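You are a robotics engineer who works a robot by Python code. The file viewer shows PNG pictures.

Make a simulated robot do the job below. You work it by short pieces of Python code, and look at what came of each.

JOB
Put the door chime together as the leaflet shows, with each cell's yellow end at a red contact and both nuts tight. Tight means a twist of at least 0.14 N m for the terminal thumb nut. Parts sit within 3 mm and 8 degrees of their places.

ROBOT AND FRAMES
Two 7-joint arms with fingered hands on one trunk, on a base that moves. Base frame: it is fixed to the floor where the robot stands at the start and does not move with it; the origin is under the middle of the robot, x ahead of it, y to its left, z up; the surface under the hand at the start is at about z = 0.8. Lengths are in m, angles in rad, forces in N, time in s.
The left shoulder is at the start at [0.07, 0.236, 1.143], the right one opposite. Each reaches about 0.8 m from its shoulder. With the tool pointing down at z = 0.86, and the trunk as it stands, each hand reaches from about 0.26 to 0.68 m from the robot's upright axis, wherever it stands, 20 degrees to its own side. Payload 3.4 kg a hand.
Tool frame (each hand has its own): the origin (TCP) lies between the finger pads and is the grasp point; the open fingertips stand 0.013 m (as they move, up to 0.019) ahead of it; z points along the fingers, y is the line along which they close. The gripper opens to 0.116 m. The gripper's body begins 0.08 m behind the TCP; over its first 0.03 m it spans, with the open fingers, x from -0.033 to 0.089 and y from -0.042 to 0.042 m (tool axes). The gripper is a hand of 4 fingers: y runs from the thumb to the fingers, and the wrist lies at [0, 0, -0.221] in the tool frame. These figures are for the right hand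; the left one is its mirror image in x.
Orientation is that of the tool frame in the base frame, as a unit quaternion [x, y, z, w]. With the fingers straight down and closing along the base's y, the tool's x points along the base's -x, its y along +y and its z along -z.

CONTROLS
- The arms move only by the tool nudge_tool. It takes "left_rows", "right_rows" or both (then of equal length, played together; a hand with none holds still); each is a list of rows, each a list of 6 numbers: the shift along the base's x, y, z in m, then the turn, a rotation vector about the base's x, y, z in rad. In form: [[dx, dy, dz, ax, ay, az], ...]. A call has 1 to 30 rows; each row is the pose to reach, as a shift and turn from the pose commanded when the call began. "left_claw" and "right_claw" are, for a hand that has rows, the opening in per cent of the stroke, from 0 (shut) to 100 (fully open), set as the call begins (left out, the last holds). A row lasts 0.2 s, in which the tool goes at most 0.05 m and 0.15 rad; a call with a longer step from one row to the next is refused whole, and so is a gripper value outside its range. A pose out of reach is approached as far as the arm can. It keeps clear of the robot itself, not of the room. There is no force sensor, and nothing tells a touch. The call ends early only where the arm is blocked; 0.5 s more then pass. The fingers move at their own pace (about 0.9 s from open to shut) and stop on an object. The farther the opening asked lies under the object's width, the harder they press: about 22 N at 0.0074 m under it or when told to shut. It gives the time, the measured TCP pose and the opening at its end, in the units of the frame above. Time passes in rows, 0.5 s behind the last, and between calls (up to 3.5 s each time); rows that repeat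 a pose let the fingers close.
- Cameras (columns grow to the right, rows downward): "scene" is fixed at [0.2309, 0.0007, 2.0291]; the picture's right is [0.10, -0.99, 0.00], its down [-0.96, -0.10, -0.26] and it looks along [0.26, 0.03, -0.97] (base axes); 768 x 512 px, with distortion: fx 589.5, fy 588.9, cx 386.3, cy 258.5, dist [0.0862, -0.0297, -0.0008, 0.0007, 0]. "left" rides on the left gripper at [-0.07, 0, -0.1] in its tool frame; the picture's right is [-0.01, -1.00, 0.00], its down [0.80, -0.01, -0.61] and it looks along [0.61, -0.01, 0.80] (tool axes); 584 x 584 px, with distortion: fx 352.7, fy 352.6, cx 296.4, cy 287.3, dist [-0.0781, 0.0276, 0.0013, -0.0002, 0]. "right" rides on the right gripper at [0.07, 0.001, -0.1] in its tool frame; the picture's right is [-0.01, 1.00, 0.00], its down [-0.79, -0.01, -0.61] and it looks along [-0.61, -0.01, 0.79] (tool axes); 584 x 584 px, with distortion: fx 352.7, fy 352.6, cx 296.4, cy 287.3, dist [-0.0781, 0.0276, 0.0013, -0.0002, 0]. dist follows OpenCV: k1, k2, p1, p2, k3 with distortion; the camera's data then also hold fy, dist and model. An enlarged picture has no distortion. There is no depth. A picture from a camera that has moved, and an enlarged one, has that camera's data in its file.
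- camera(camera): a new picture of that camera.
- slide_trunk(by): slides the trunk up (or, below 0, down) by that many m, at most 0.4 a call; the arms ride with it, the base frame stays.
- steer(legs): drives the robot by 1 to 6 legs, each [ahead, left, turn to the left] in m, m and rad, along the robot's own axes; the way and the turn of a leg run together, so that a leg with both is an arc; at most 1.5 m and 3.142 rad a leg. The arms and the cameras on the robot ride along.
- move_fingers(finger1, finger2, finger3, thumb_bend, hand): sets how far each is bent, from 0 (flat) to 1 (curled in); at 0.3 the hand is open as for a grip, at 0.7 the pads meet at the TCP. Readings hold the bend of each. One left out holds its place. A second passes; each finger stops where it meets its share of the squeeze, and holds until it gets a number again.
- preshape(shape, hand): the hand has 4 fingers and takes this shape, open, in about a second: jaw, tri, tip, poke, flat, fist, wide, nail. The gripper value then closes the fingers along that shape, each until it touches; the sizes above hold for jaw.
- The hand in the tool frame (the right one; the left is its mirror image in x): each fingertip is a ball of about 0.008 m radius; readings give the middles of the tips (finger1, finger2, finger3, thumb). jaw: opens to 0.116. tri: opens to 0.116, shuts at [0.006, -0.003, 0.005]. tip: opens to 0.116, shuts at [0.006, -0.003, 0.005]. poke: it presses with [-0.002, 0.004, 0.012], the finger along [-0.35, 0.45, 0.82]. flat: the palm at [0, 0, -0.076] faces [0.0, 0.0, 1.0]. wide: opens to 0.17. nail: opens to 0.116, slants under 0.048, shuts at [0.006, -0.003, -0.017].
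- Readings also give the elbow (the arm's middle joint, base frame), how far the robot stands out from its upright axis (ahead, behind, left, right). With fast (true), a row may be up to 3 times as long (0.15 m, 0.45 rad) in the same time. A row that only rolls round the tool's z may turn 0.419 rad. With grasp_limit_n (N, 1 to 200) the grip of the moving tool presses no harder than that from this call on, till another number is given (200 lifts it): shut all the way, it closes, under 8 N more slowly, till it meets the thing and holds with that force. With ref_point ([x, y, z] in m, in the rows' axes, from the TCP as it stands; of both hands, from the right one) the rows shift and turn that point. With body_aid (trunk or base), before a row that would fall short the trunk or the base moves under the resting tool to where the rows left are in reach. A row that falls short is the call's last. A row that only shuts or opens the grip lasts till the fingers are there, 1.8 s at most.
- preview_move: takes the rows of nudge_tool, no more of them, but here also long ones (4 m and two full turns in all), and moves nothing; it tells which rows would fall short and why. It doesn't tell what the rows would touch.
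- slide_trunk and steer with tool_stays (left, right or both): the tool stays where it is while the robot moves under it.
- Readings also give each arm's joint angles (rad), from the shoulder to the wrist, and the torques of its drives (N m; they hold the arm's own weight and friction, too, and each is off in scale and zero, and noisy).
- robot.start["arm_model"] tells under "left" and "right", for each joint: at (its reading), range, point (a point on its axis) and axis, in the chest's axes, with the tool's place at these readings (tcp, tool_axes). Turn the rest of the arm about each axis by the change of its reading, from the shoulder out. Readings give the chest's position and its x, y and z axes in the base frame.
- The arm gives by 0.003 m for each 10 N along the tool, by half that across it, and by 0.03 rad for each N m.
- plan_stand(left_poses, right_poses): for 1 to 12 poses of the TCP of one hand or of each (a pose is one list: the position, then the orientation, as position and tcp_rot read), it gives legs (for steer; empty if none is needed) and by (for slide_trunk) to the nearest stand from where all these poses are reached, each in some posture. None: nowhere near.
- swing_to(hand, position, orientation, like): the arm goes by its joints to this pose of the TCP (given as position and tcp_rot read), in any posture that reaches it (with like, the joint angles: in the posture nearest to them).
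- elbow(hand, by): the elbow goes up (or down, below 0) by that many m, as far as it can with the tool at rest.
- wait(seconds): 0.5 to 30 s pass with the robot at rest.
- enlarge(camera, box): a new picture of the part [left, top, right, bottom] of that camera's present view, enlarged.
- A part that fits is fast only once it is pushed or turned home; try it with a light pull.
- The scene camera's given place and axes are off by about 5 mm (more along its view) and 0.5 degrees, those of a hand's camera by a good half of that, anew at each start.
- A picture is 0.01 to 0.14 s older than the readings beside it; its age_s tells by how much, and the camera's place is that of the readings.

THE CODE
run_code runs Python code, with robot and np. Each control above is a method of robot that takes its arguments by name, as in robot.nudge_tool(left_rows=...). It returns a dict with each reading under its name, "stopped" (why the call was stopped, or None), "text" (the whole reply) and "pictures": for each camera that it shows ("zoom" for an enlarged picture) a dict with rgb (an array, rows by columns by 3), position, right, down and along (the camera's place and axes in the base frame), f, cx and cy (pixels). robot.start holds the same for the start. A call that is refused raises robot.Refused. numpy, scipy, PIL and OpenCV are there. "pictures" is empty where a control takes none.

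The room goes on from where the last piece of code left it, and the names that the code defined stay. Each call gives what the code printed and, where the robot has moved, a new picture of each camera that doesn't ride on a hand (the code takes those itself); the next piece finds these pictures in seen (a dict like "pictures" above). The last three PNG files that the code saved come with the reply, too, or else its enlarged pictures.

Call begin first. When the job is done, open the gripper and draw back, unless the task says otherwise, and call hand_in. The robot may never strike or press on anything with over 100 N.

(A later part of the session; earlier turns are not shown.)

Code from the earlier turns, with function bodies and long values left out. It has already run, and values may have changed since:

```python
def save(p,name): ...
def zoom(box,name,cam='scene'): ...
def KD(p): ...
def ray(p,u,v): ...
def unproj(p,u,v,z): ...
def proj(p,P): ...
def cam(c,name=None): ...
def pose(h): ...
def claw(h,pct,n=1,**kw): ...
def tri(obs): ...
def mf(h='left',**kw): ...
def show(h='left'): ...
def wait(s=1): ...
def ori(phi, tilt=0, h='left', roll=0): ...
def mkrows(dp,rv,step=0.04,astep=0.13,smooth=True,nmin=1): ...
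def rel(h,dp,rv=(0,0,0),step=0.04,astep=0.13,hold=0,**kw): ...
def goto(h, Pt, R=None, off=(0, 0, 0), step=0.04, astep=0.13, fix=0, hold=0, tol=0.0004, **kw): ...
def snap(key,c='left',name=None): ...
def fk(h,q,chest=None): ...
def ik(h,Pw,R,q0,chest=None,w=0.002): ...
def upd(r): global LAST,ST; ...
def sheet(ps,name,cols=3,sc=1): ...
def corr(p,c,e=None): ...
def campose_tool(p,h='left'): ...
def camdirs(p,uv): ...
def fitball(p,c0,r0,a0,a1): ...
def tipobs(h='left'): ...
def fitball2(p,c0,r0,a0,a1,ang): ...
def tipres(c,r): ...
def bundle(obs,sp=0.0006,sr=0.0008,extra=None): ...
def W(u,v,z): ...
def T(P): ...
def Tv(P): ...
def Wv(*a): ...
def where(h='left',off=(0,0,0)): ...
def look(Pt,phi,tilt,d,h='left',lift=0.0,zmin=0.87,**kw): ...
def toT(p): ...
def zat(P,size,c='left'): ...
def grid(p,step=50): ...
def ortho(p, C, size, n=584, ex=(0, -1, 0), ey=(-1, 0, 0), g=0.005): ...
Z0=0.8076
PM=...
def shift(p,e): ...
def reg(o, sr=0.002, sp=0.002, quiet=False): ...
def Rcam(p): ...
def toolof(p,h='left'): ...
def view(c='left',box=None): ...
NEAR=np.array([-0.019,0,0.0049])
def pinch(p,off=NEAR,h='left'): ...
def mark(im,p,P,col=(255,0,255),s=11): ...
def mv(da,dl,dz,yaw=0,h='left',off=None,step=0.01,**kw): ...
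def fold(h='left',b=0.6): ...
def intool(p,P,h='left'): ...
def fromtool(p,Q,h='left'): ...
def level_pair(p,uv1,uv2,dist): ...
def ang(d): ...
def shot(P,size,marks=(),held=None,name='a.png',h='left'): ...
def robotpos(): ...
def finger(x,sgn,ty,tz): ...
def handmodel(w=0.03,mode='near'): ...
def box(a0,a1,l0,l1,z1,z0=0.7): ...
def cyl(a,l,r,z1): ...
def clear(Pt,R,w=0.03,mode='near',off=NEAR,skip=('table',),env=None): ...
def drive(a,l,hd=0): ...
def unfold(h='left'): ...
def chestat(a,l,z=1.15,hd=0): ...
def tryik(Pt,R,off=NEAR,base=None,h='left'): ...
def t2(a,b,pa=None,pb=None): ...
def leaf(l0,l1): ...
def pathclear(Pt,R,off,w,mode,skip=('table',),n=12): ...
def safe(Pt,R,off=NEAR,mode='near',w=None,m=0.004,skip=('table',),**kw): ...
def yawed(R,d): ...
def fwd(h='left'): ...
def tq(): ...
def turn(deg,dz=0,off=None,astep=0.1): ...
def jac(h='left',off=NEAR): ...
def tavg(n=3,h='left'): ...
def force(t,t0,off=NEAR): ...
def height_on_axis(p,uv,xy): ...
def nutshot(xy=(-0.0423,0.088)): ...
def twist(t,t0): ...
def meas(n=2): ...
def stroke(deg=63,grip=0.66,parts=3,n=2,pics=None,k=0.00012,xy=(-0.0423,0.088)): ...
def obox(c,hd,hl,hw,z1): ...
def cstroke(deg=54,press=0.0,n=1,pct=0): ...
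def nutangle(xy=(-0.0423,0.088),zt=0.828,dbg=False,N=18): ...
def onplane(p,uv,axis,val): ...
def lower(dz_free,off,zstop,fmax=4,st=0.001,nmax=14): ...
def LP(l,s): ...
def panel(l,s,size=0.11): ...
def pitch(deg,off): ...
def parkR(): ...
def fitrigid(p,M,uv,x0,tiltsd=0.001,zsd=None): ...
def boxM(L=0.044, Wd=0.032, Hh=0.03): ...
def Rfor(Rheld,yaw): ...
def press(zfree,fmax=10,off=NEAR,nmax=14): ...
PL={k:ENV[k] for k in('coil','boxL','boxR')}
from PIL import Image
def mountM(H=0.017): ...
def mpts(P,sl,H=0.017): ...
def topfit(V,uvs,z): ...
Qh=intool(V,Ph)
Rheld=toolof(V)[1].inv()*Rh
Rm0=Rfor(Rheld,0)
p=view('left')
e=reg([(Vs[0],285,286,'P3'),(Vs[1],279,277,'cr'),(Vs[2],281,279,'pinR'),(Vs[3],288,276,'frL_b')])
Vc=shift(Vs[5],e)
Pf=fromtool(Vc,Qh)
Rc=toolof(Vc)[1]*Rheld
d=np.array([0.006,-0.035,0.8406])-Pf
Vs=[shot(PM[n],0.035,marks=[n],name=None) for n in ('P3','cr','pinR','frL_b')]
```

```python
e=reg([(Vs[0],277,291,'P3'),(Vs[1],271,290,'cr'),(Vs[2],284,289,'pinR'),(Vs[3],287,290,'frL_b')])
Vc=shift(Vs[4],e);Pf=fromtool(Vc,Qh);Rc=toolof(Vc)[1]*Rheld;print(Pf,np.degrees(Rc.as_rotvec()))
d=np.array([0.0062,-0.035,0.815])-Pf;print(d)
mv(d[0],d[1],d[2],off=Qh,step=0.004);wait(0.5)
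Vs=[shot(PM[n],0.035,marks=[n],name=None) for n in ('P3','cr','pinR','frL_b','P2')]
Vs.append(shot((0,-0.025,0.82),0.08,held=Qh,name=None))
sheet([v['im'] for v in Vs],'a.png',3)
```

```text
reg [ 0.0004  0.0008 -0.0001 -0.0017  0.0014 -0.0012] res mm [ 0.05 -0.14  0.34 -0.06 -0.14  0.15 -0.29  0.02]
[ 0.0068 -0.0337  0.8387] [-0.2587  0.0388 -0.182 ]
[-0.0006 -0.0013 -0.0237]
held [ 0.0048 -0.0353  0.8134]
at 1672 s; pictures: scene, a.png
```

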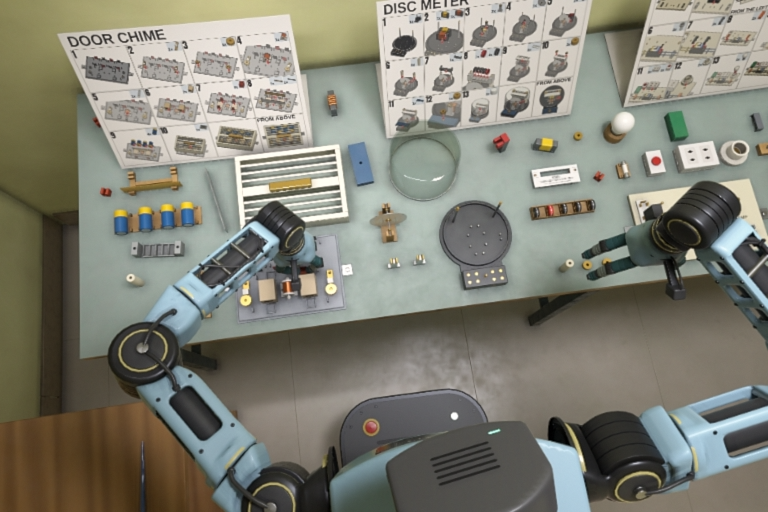

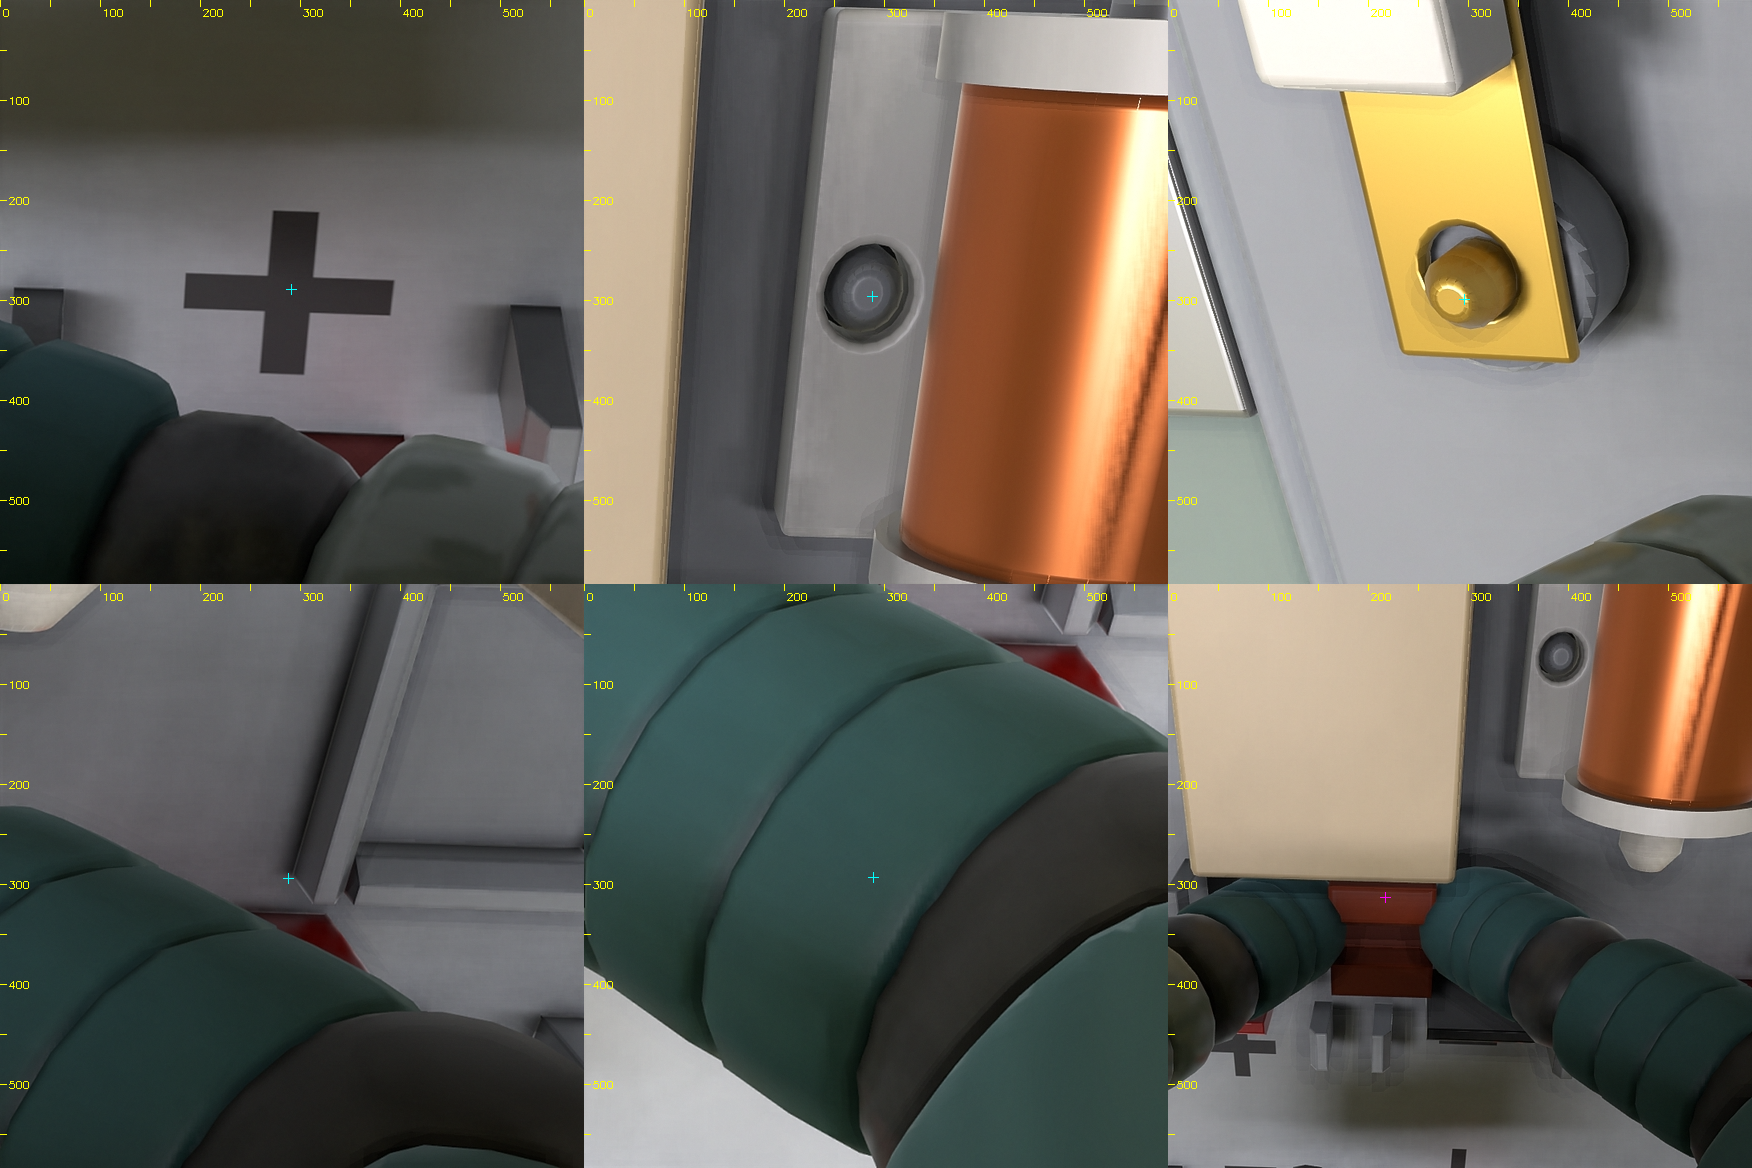

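```python
e=reg([(Vs[0],289,294,'P3'),(Vs[1],281,293,'cr'),(Vs[2],289,296,'pinR'),(Vs[3],293,291,'frL_b')])
Vc=shift(Vs[5],e);Pf=fromtool(Vc,Qh);Rc=toolof(Vc)[1]*Rheld;print(Pf,np.degrees(Rc.as_rotvec()))
d=np.array([0.0062,-0.035,0.813])-Pf;print(d)
mv(d[0],d[1],0,off=Qh,step=0.004)
F=lower(min(d[2],0),Qh,0.8062,fmax=3.5,nmax=7);show()
Vs=[shot(PM[n],0.035,marks=[n],name=None) for n in ('P3','cr','pinR','frL_b','P4')]
Vs.append(shot((0,-0.025,0.82),0.08,held=Qh,name=None))
sheet([v['im'] for v in Vs],'a.png',3)
```

```text
reg [ 0.0003  0.0003 -0.0005 -0.0019  0.0015 -0.002 ] res mm [-0.01 -0.14  0.3  -0.14 -0.07  0.16 -0.29  0.1 ]
[ 0.0051 -0.035   0.8129] [-0.2168  0.0323 -0.0897]
[0.0011 0.     0.0001]
0.8131 F [ 0.1 -0.1  0. ] | 0.8128 F [ 0.1 -0.1  0.1] | 0.8126 F [0.2 0.1 0.4] | 0.8105 F [ 0.1 -0.1  0.1] | 0.8103 F [0.1 0.1 0.2] | 0.8098 F [-0.   0.9  1.7] | 0.8086 F [0.  0.4 1.4] | 
fingers 0.0102 [0.67, 1.0, 0.83, 0.67] [[-0.0191, 0.0133, 0.0048], [0.02, -0.0188, -0.0436], [0.0197, 0.0094, -0.0154], [-0.0189, -0.013, 0.0053]]
held [ 0.0052 -0.0358  0.8086]
at 1684 s; pictures: scene, a.png
```

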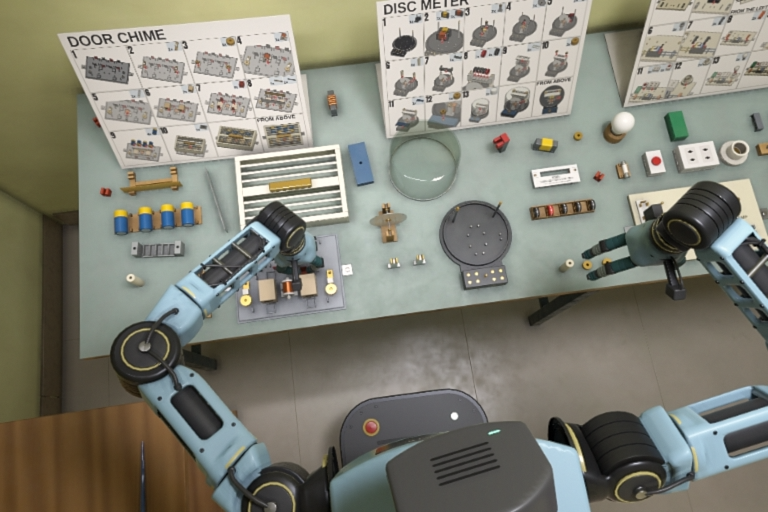

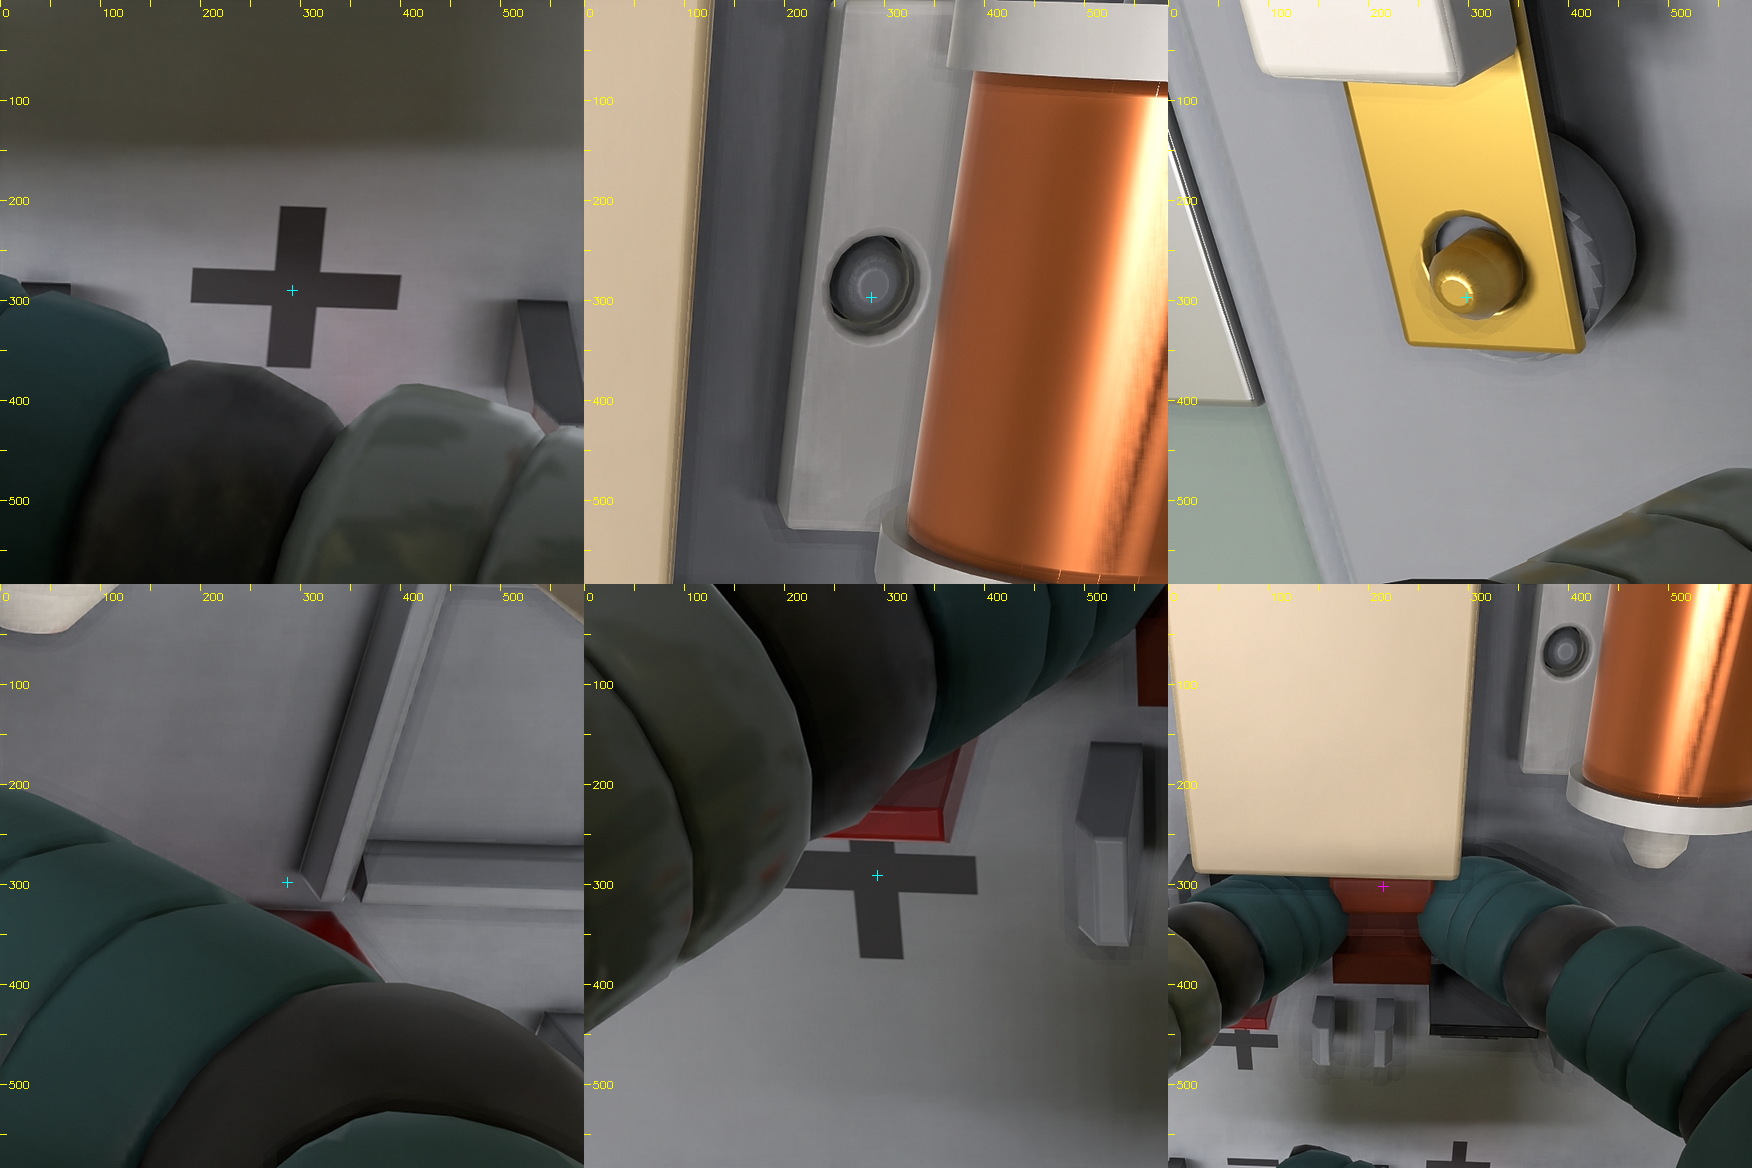

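```python
e=reg([(Vs[0],296,289,'P3'),(Vs[1],289,286,'cr'),(Vs[2],295,290,'pinR'),(Vs[3],301,289,'frL_b'),(Vs[4],292,274,'P4')])
Vc=shift(Vs[5],e);Pf=fromtool(Vc,Qh);print(Pf)
t0=tavg(2).mean(0)
for i in range(3):
    mv(0,0,-0.001,off=Qh);F=force(tavg(2).mean(0),t0);print(fromtool(view(),Qh),F.round(1))
    if F[2]>3.5: break
show();V=shot((0,-0.025,0.82),0.08,held=Qh)
```

```text
reg [ 0.0008 -0.0001 -0.0004 -0.0026 -0.0009 -0.0012] res mm [ 0.02 -0.27  0.19 -0.19 -0.01 -0.16 -0.37  0.07  0.12  0.63]
[ 0.0059 -0.0359  0.8082]
[ 0.0065 -0.0357  0.8067] [ 0.2  0.2 -1.3]
[ 0.0063 -0.0366  0.8055] [-0.8 -1.  -0.5]
[ 0.0066 -0.0365  0.8051] [-1.9  0.   1.2]
fingers 0.0101 [0.67, 1.0, 0.83, 0.67] [[-0.0191, 0.0133, 0.0048], [0.02, -0.0188, -0.0436], [0.0197, 0.0094, -0.0154], [-0.0189, -0.013, 0.0053]]
held [ 0.0066 -0.0365  0.8051]
at 1690 s; pictures: scene, a.png
```

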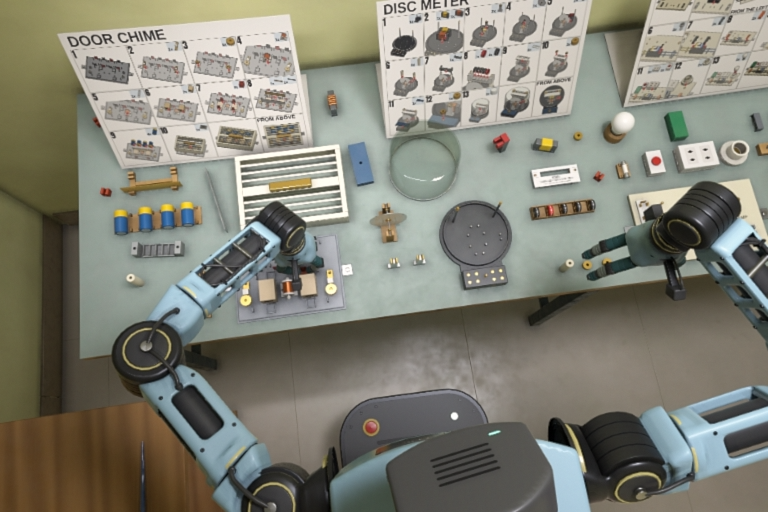

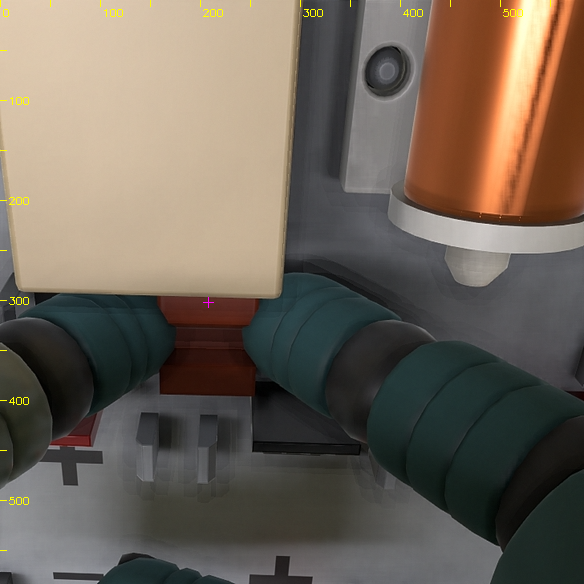

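```python
Vs=[shot(PM[n],0.035,marks=[n],name=None) for n in ('P3','cr','pinR','frL_b','P4')]
Vs.append(shot((0.008,-0.035,0.824),0.03,marks=mpts((0.006,-0.035,Z0),90)[:4],name=None))
sheet([v['im'] for v in Vs],'a.png',3)
```

```text
at 1690 s; pictures: a.png
```

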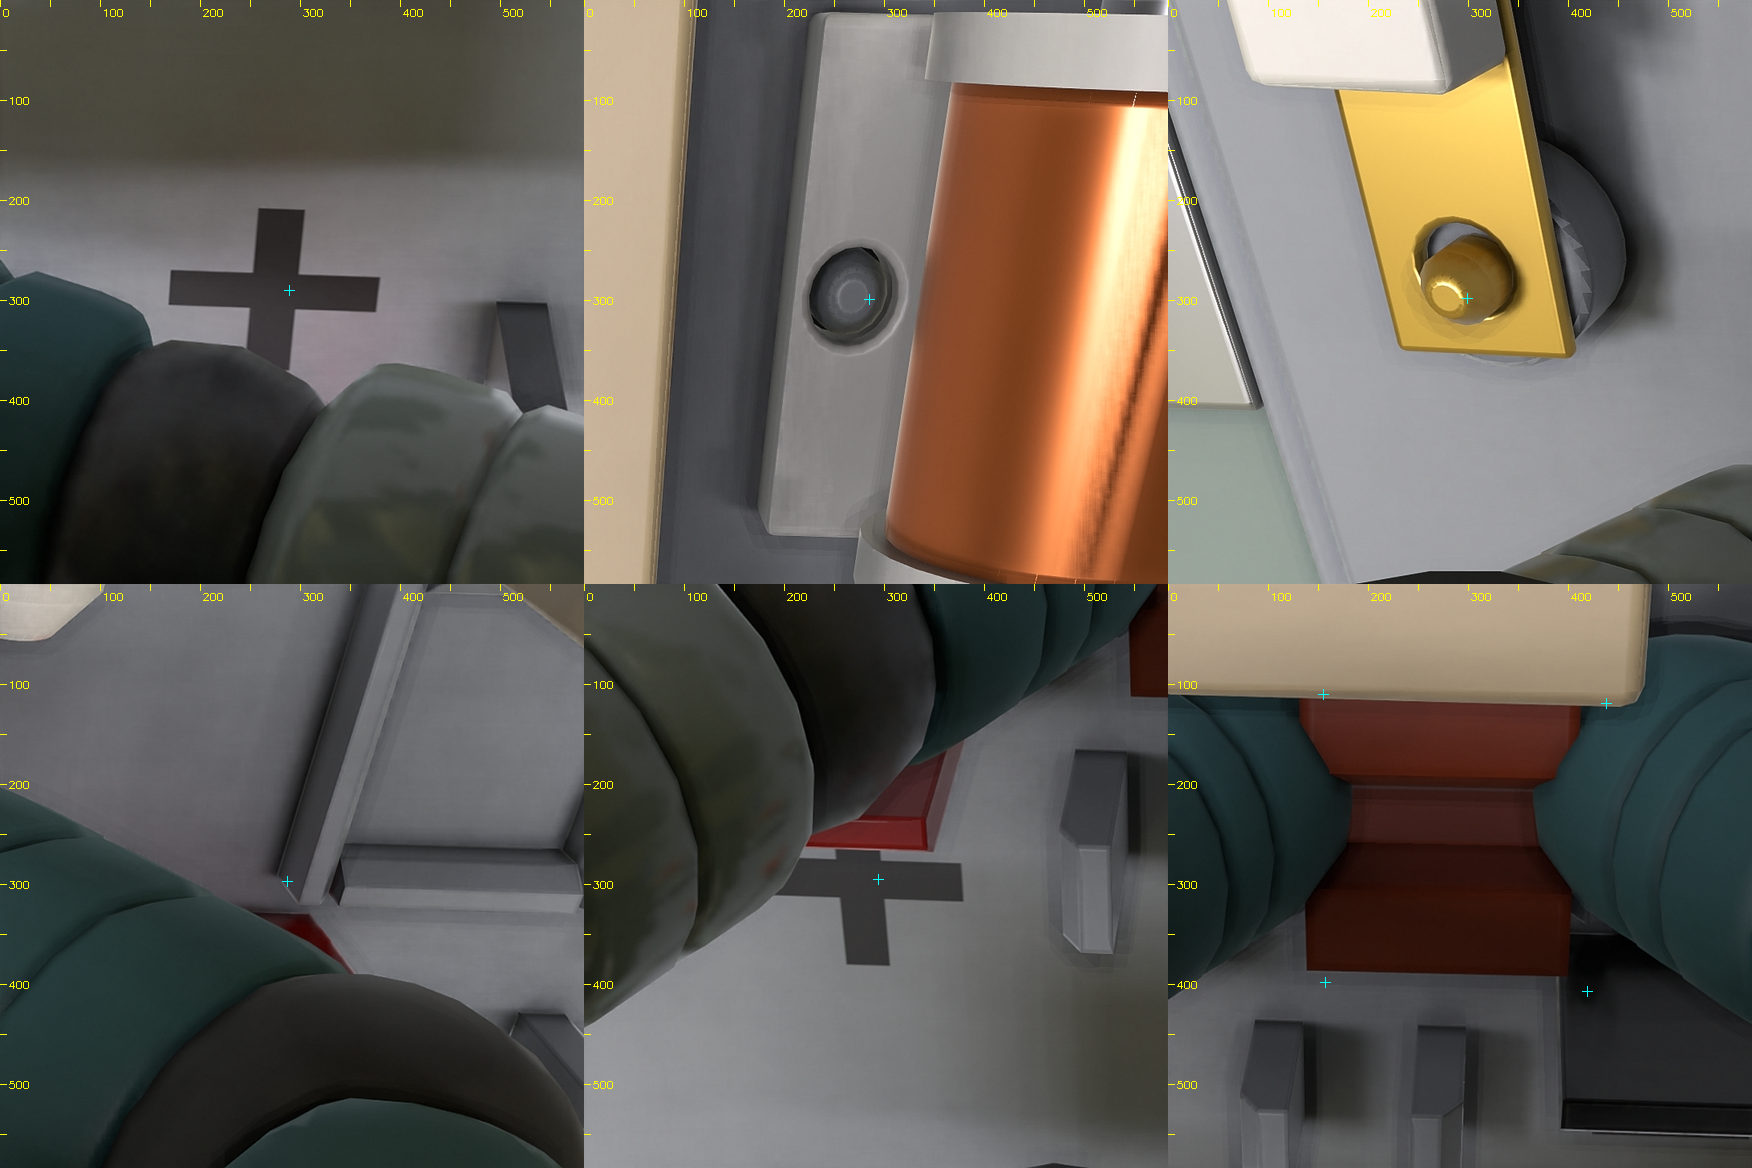

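```python
e=reg([(Vs[0],274,291,'P3'),(Vs[1],268,297,'cr'),(Vs[2],284,293,'pinR'),(Vs[3],279,293,'frL_b'),(Vs[4],279,294,'P4')])
Vc=shift(Vs[5],e);print(fromtool(Vc,Qh),pinch(Vc))
for z in (0.8246,0.823): print(z,unproj(Vc,138,386,z),unproj(Vc,399,392,z))
mf(finger1=0.648,thumb_bend=0.648);wait(1);show()
V1=shot((0.008,-0.035,0.824),0.05,name=None)
mv(0,0,0.02,step=0.004);wait(0.5)
V2=shot((0.008,-0.035,0.824),0.05,name=None);sheet([V1['im'],V2['im']],'a.png',2)
```

```text
reg [ 0.0002  0.001  -0.0001 -0.002   0.0016 -0.0012] res mm [ 0.03 -0.11  0.27 -0.18 -0.06  0.2  -0.3   0.12  0.   -0.05]
[ 0.0067 -0.0356  0.805 ] [ 0.0051 -0.0353  0.8197]
0.8246 [ 0.0134 -0.0421  0.8246] [ 0.0133 -0.0282  0.8246]
0.823 [ 0.0143 -0.0422  0.823 ] [ 0.0141 -0.0281  0.823 ]
fingers 0.0188 [0.64, 1.0, 0.83, 0.64] [[-0.0195, 0.0164, 0.0039], [0.02, -0.0188, -0.0436], [0.0197, 0.0094, -0.0154], [-0.0188, -0.0165, 0.0044]]
at 1694 s; pictures: scene, a.png
```

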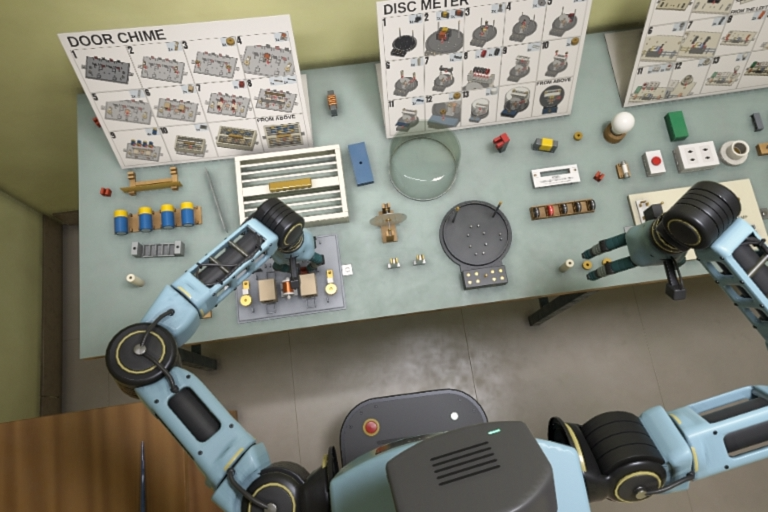

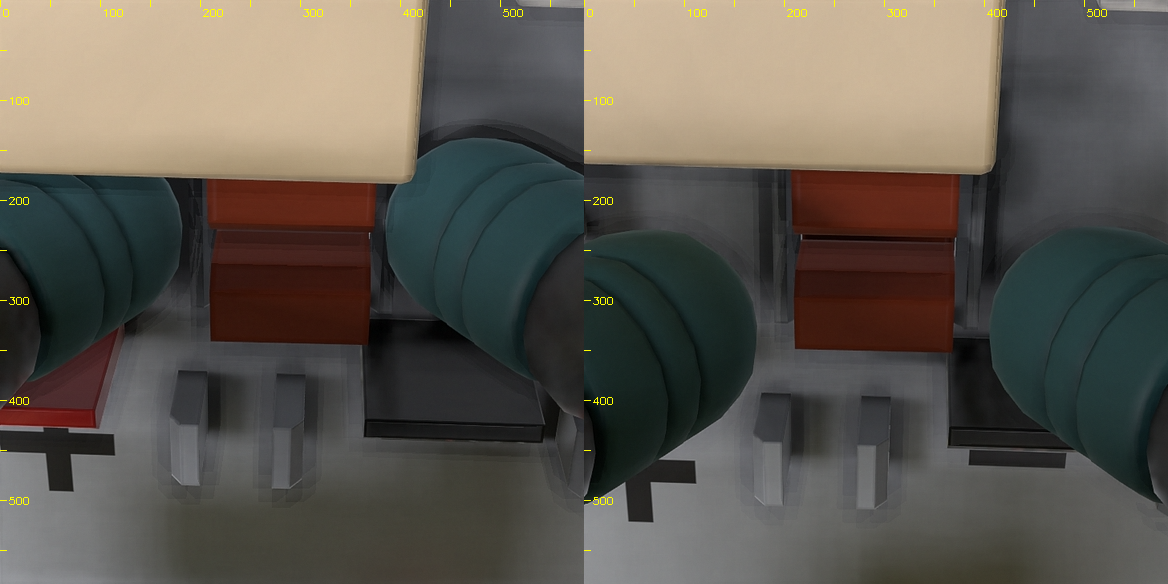

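```python
mf(finger1=0.695,thumb_bend=0.695);wait(1);show()
P=pinch(view());print(P)
mv(0.0047-P[0],-0.035-P[1],0,step=0.003)
press(0.834,fmax=8,nmax=10);show()
V=shot((0.008,-0.035,0.824),0.05);print(pinch(V))
```

```text
fingers 0.0044 [0.69, 1.0, 0.83, 0.69] [[-0.019, 0.0095, 0.0055], [0.02, -0.0188, -0.0436], [0.0197, 0.0094, -0.0154], [-0.0188, -0.0111, 0.0048]]
[ 0.0043 -0.035   0.84  ]
0.8322 0.3 | 0.8316 0.0 | 0.8310 1.1 | 0.8302 -0.0 | 0.8302 0.7 | 0.8286 1.3 | 0.8274 5.1 | 0.8273 4.6 | 0.8272 5.5 | 0.8276 10.3 | 
fingers 0.0048 [0.69, 1.0, 0.83, 0.69] [[-0.019, 0.0103, 0.0047], [0.02, -0.0188, -0.0436], [0.0197, 0.0094, -0.0154], [-0.0192, -0.0096, 0.0058]]
[ 0.0042 -0.0362  0.8382]
at 1710 s; pictures: scene, a.png
```

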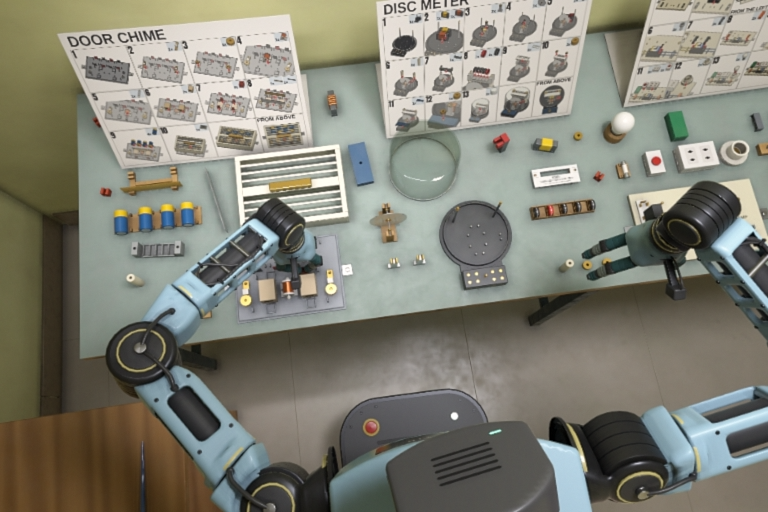

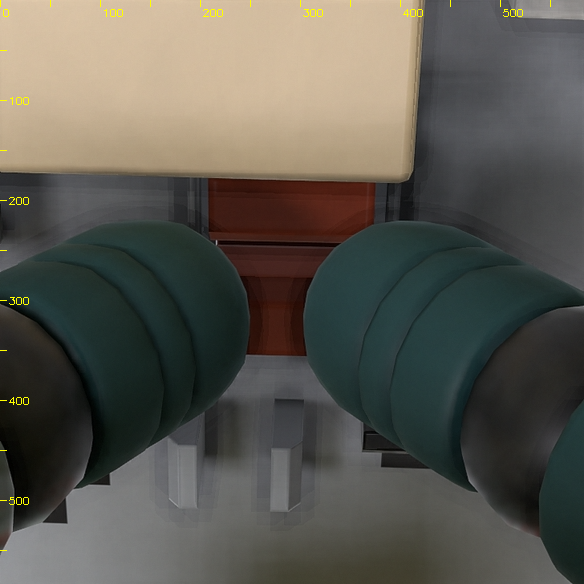

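```python
mf(finger1=0.645,thumb_bend=0.645);wait(1);show()
P=pinch(view());mv(0.0045-P[0],-0.0355-P[1],0.8205-P[2],step=0.003);wait(0.5)
V0=shot((0.008,-0.035,0.824),0.05,name=None);print(pinch(V0))
mf(finger1=0.66,thumb_bend=0.66);mf(finger1=0.672,thumb_bend=0.672);wait(1);show()
V1=shot((0.008,-0.035,0.824),0.05,name=None);t0=tavg(2).mean(0)
for i in range(4):
    mv(0,0,0.001);print(pinch(view())[2],force(tavg(1).mean(0),t0).round(1))
V2=shot((0.008,-0.035,0.824),0.05,name=None);sheet([V0['im'],V1['im'],V2['im']],'a.png',3);show()
```

```text
fingers 0.0187 [0.64, 1.0, 0.83, 0.64] [[-0.0185, 0.0166, 0.005], [0.02, -0.0188, -0.0436], [0.0197, 0.0094, -0.0154], [-0.019, -0.0174, 0.005]]
[ 0.0044 -0.0359  0.8203]
fingers 0.0111 [0.66, 1.0, 0.83, 0.68] [[-0.0193, 0.0131, 0.0052], [0.02, -0.0188, -0.0436], [0.0197, 0.0094, -0.0154], [-0.0183, -0.012, 0.0046]]
0.8199082914354964 [-0.1  0.1 -1.1]
0.8224828326955385 [-0.4  0.2 -1.3]
0.8223491643235965 [-0.5 -0.4 -0.8]
0.8226484864698662 [-0.4 -0.4 -1.4]
fingers 0.0111 [0.66, 1.0, 0.83, 0.68] [[-0.0193, 0.0135, 0.0056], [0.02, -0.0188, -0.0436], [0.0197, 0.0094, -0.0154], [-0.0183, -0.012, 0.0046]]
at 1722 s; pictures: scene, a.png
```

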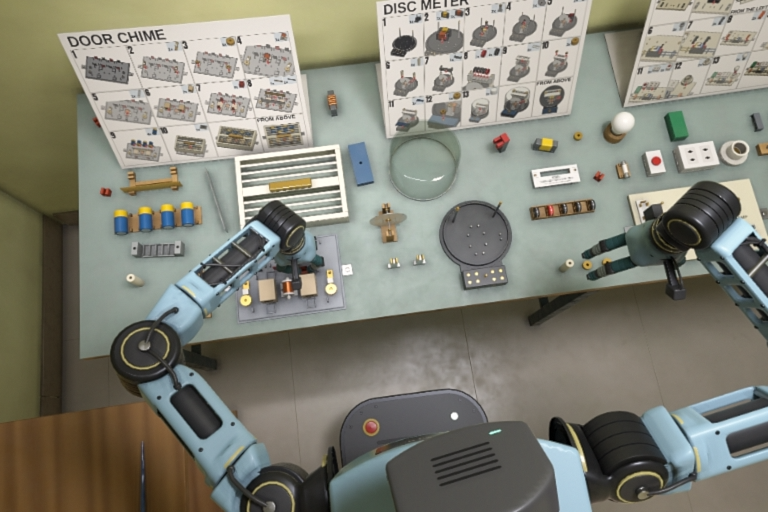

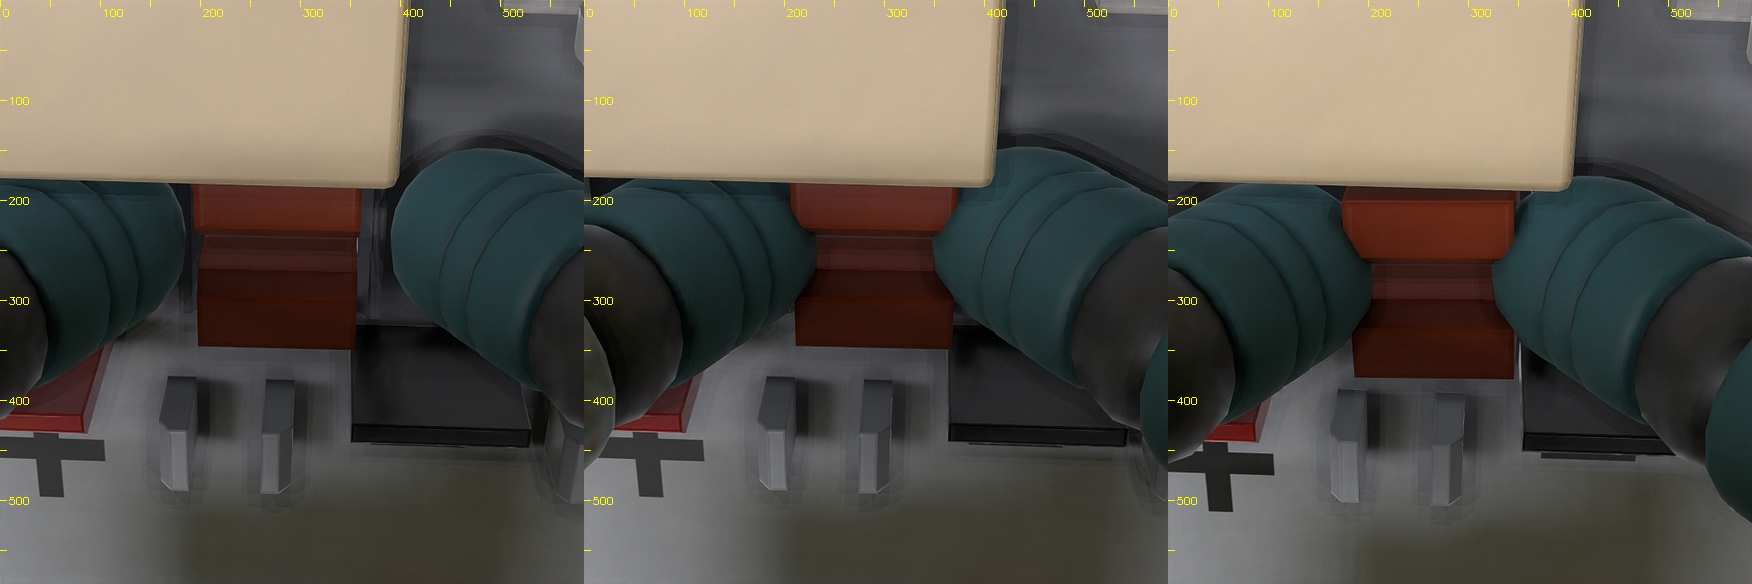

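```python
mv(0,0,-0.0048,step=0.002);wait(0.5)
mf(finger1=0.645,thumb_bend=0.645);wait(1)
V0=shot((0.008,-0.035,0.824),0.05,name='c.png')
mv(0,0,0.025,step=0.004)
a=view('scene',[60,10,190,100]);b=view('scene',[170,10,310,100]);c1=view('scene',[90,80,210,170]);d1=view('scene',[190,75,315,165])
sheet([a,b],'a.png',2);sheet([c1,d1],'b.png',2)
```

```text
at 1727 s; pictures: scene, c.png, a.png, b.png
```

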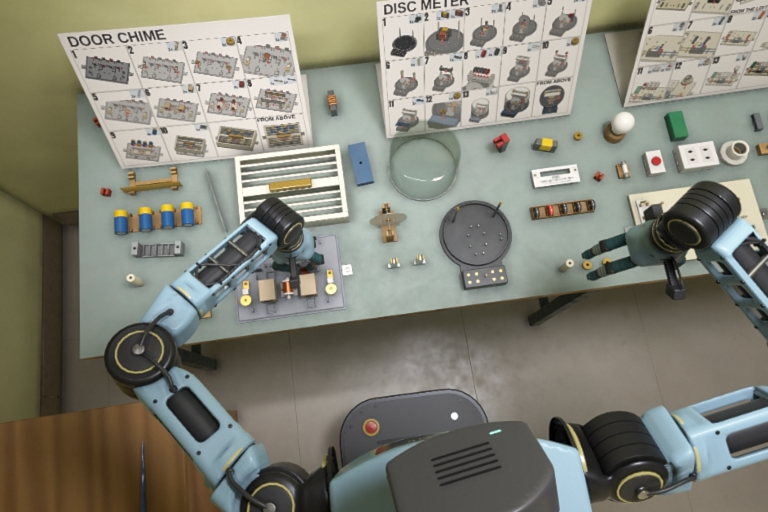

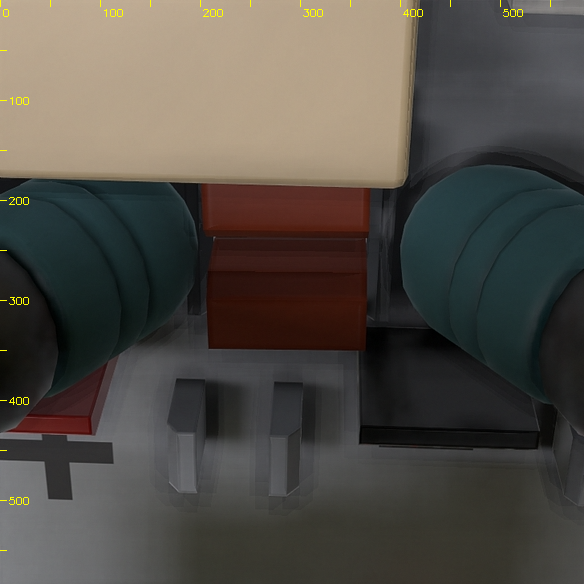

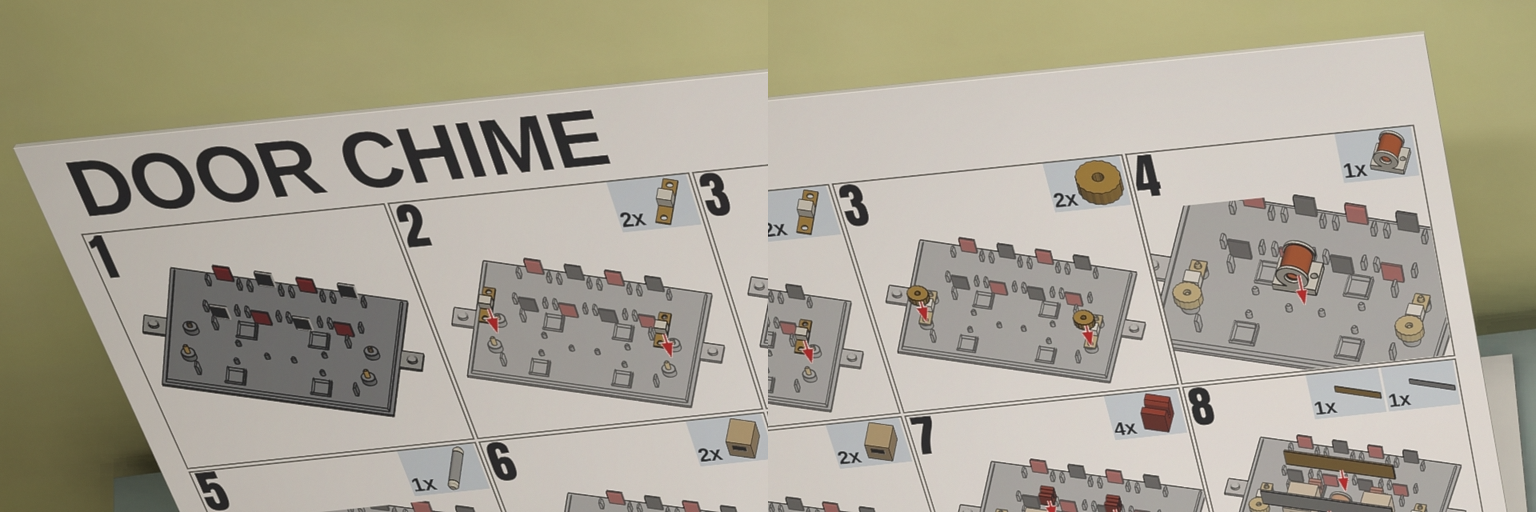

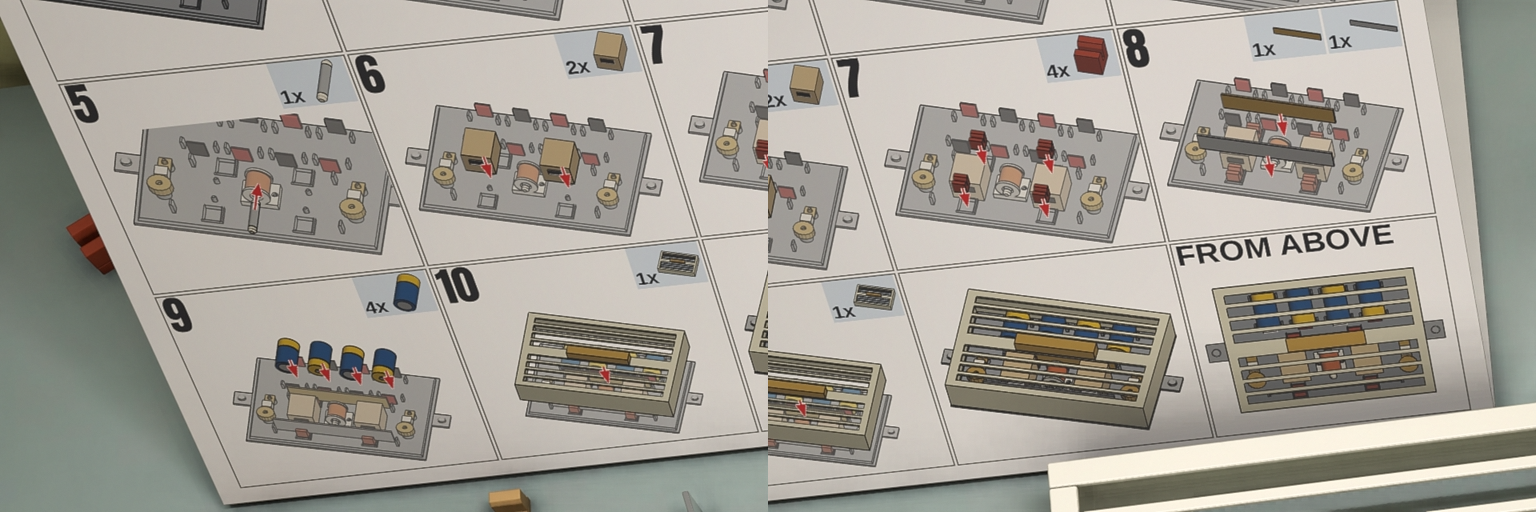

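```python
goto('left',(0.0047,-0.035,0.88),ori(0,0),off=NEAR,step=0.02)
unfold();claw('left',0,3);show()
goto('left',(0.0047,-0.035,0.84),ori(0,0),off=NEAR,step=0.01,fix=1);wait(0.5)
print(clear((0.0047,-0.035,0.828),ori(0,0),0.0,'all',NEAR,skip=('plate',),env=PL)[:3])
V=shot((0.008,-0.035,0.828),0.05,marks=mpts((0.006,-0.035,Z0),90)[:4]);print(pinch(V))
```

```text
jaw 0.1159 [0.3, 0.29, 0.3, 0.3] [[-0.019, 0.0655, 0.0052], [0.0187, 0.067, 0.0049], [0.019, -0.0655, 0.005], [-0.018, -0.0663, 0.0051]]
jaw 0.0 [0.71, 0.72, 0.72, 0.7] [[-0.0185, 0.0059, 0.0052], [0.0189, 0.0052, 0.0037], [0.0188, -0.0047, 0.0034], [-0.0178, -0.0029, 0.0034]]
[(0.0019, 'coil'), (0.0027, 'boxR'), (0.0059, 'gf31')]
[ 0.0047 -0.035   0.8395]
at 1742 s; pictures: scene, a.png
```

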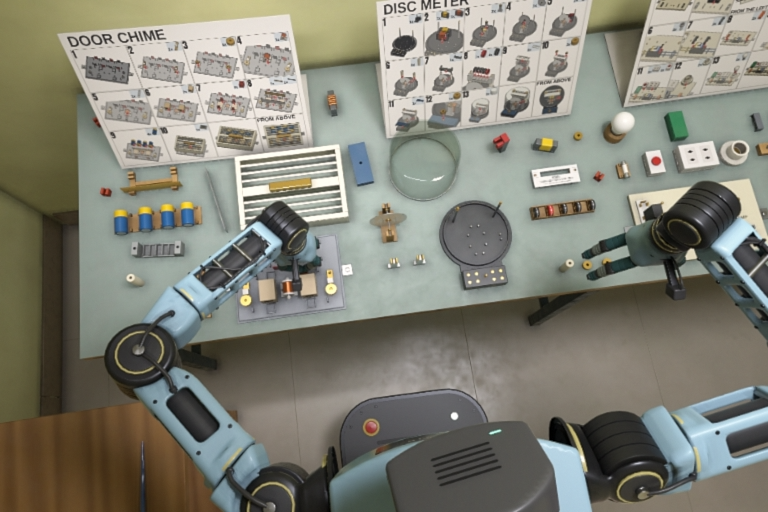

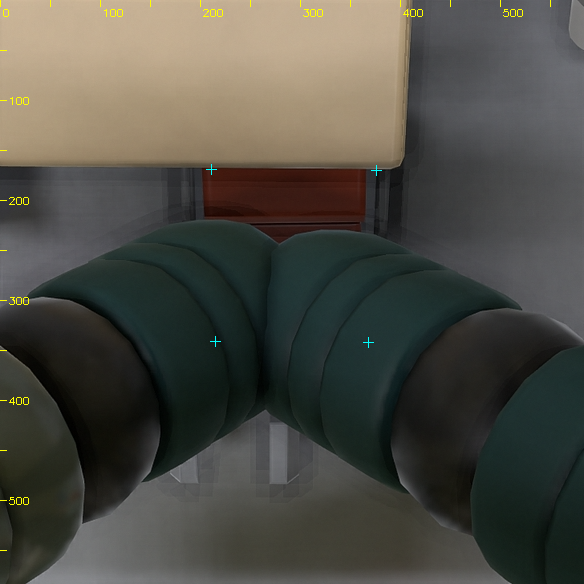

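```python
mv(0,0.0005,0)
press(0.833,fmax=17,nmax=15)
claw('left',15.5,3);wait(0.5);show()
P=pinch(view());mv(0.0047-P[0],-0.035-P[1],0.8215-P[2],step=0.003);wait(0.5)
V0=shot((0.008,-0.035,0.824),0.05,name='a.png');print(pinch(V0))
```

```text
0.8315 1.1 | 0.8314 3.5 | 0.8313 5.1 | 0.8316 7.2 | 0.8319 9.2 | 0.8312 11.0 | 0.8311 13.9 | 0.8311 13.7 | 0.8311 15.9 | 0.8315 17.2 | 
jaw 0.0176 [0.64, 0.64, 0.64, 0.64] [[-0.0195, 0.0179, 0.0046], [0.0189, 0.0175, 0.0046], [0.0193, -0.0174, 0.0053], [-0.0175, -0.0173, 0.0045]]
[ 0.0066 -0.035   0.8214]
at 1759 s; pictures: scene, a.png
```

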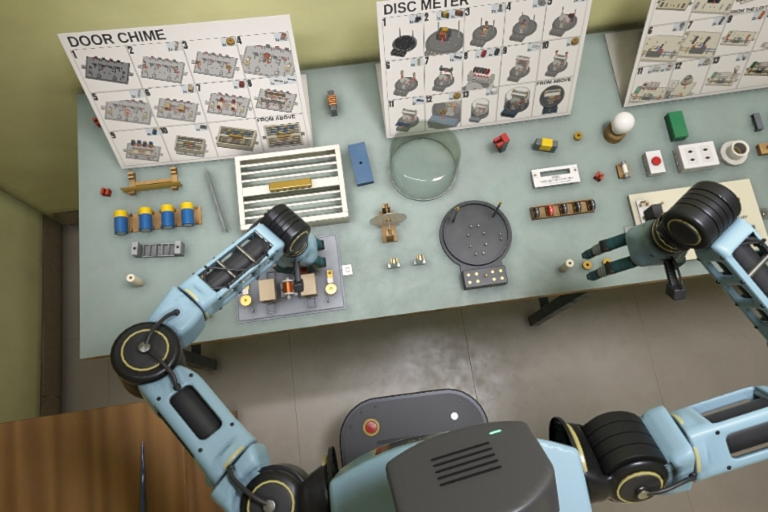

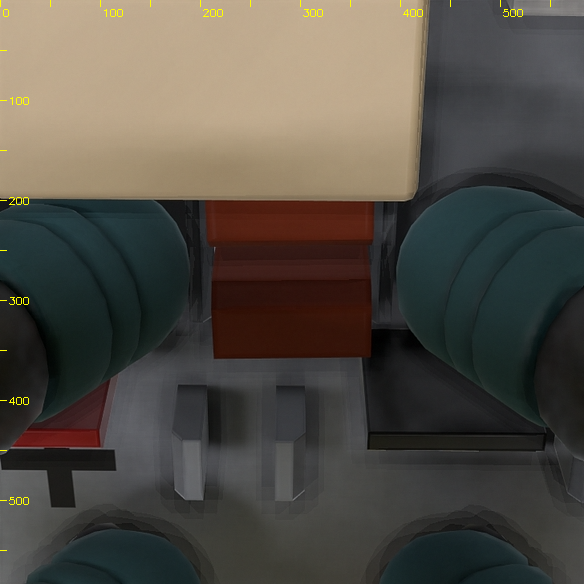

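```python
mv(-0.001,0,0);claw('left',7.5,4);wait(0.5);show()
V1=shot((0.008,-0.035,0.824),0.05,name=None);t0=tavg(2).mean(0)
for i in range(3):
    mv(0,0,0.001);print(pinch(view())[2],force(tavg(1).mean(0),t0).round(1))
V2=shot((0.008,-0.035,0.824),0.05,name=None)
mv(0,0,-0.003,step=0.002);wait(0.5);claw('left',15.5,3);wait(0.5)
V3=shot((0.008,-0.035,0.824),0.05,name=None)
sheet([V1['im'],V2['im'],V3['im']],'a.png',3);show()
```

```text
jaw 0.0098 [0.67, 0.7, 0.71, 0.67] [[-0.0186, 0.0133, 0.0037], [0.0185, 0.009, 0.0026], [0.0193, -0.0072, 0.0017], [-0.0175, -0.013, 0.0049]]
0.8225239077806372 [ 0.2 -0.7 -1.2]
0.8238065622096433 [-0.2 -0.6 -1.2]
0.8261996083844906 [-0.2 -0.6 -0.4]
jaw 0.0178 [0.64, 0.64, 0.64, 0.64] [[-0.0192, 0.0176, 0.0044], [0.0192, 0.0164, 0.0038], [0.0193, -0.0159, 0.0036], [-0.0182, -0.0181, 0.0042]]
at 1770 s; pictures: scene, a.png
```

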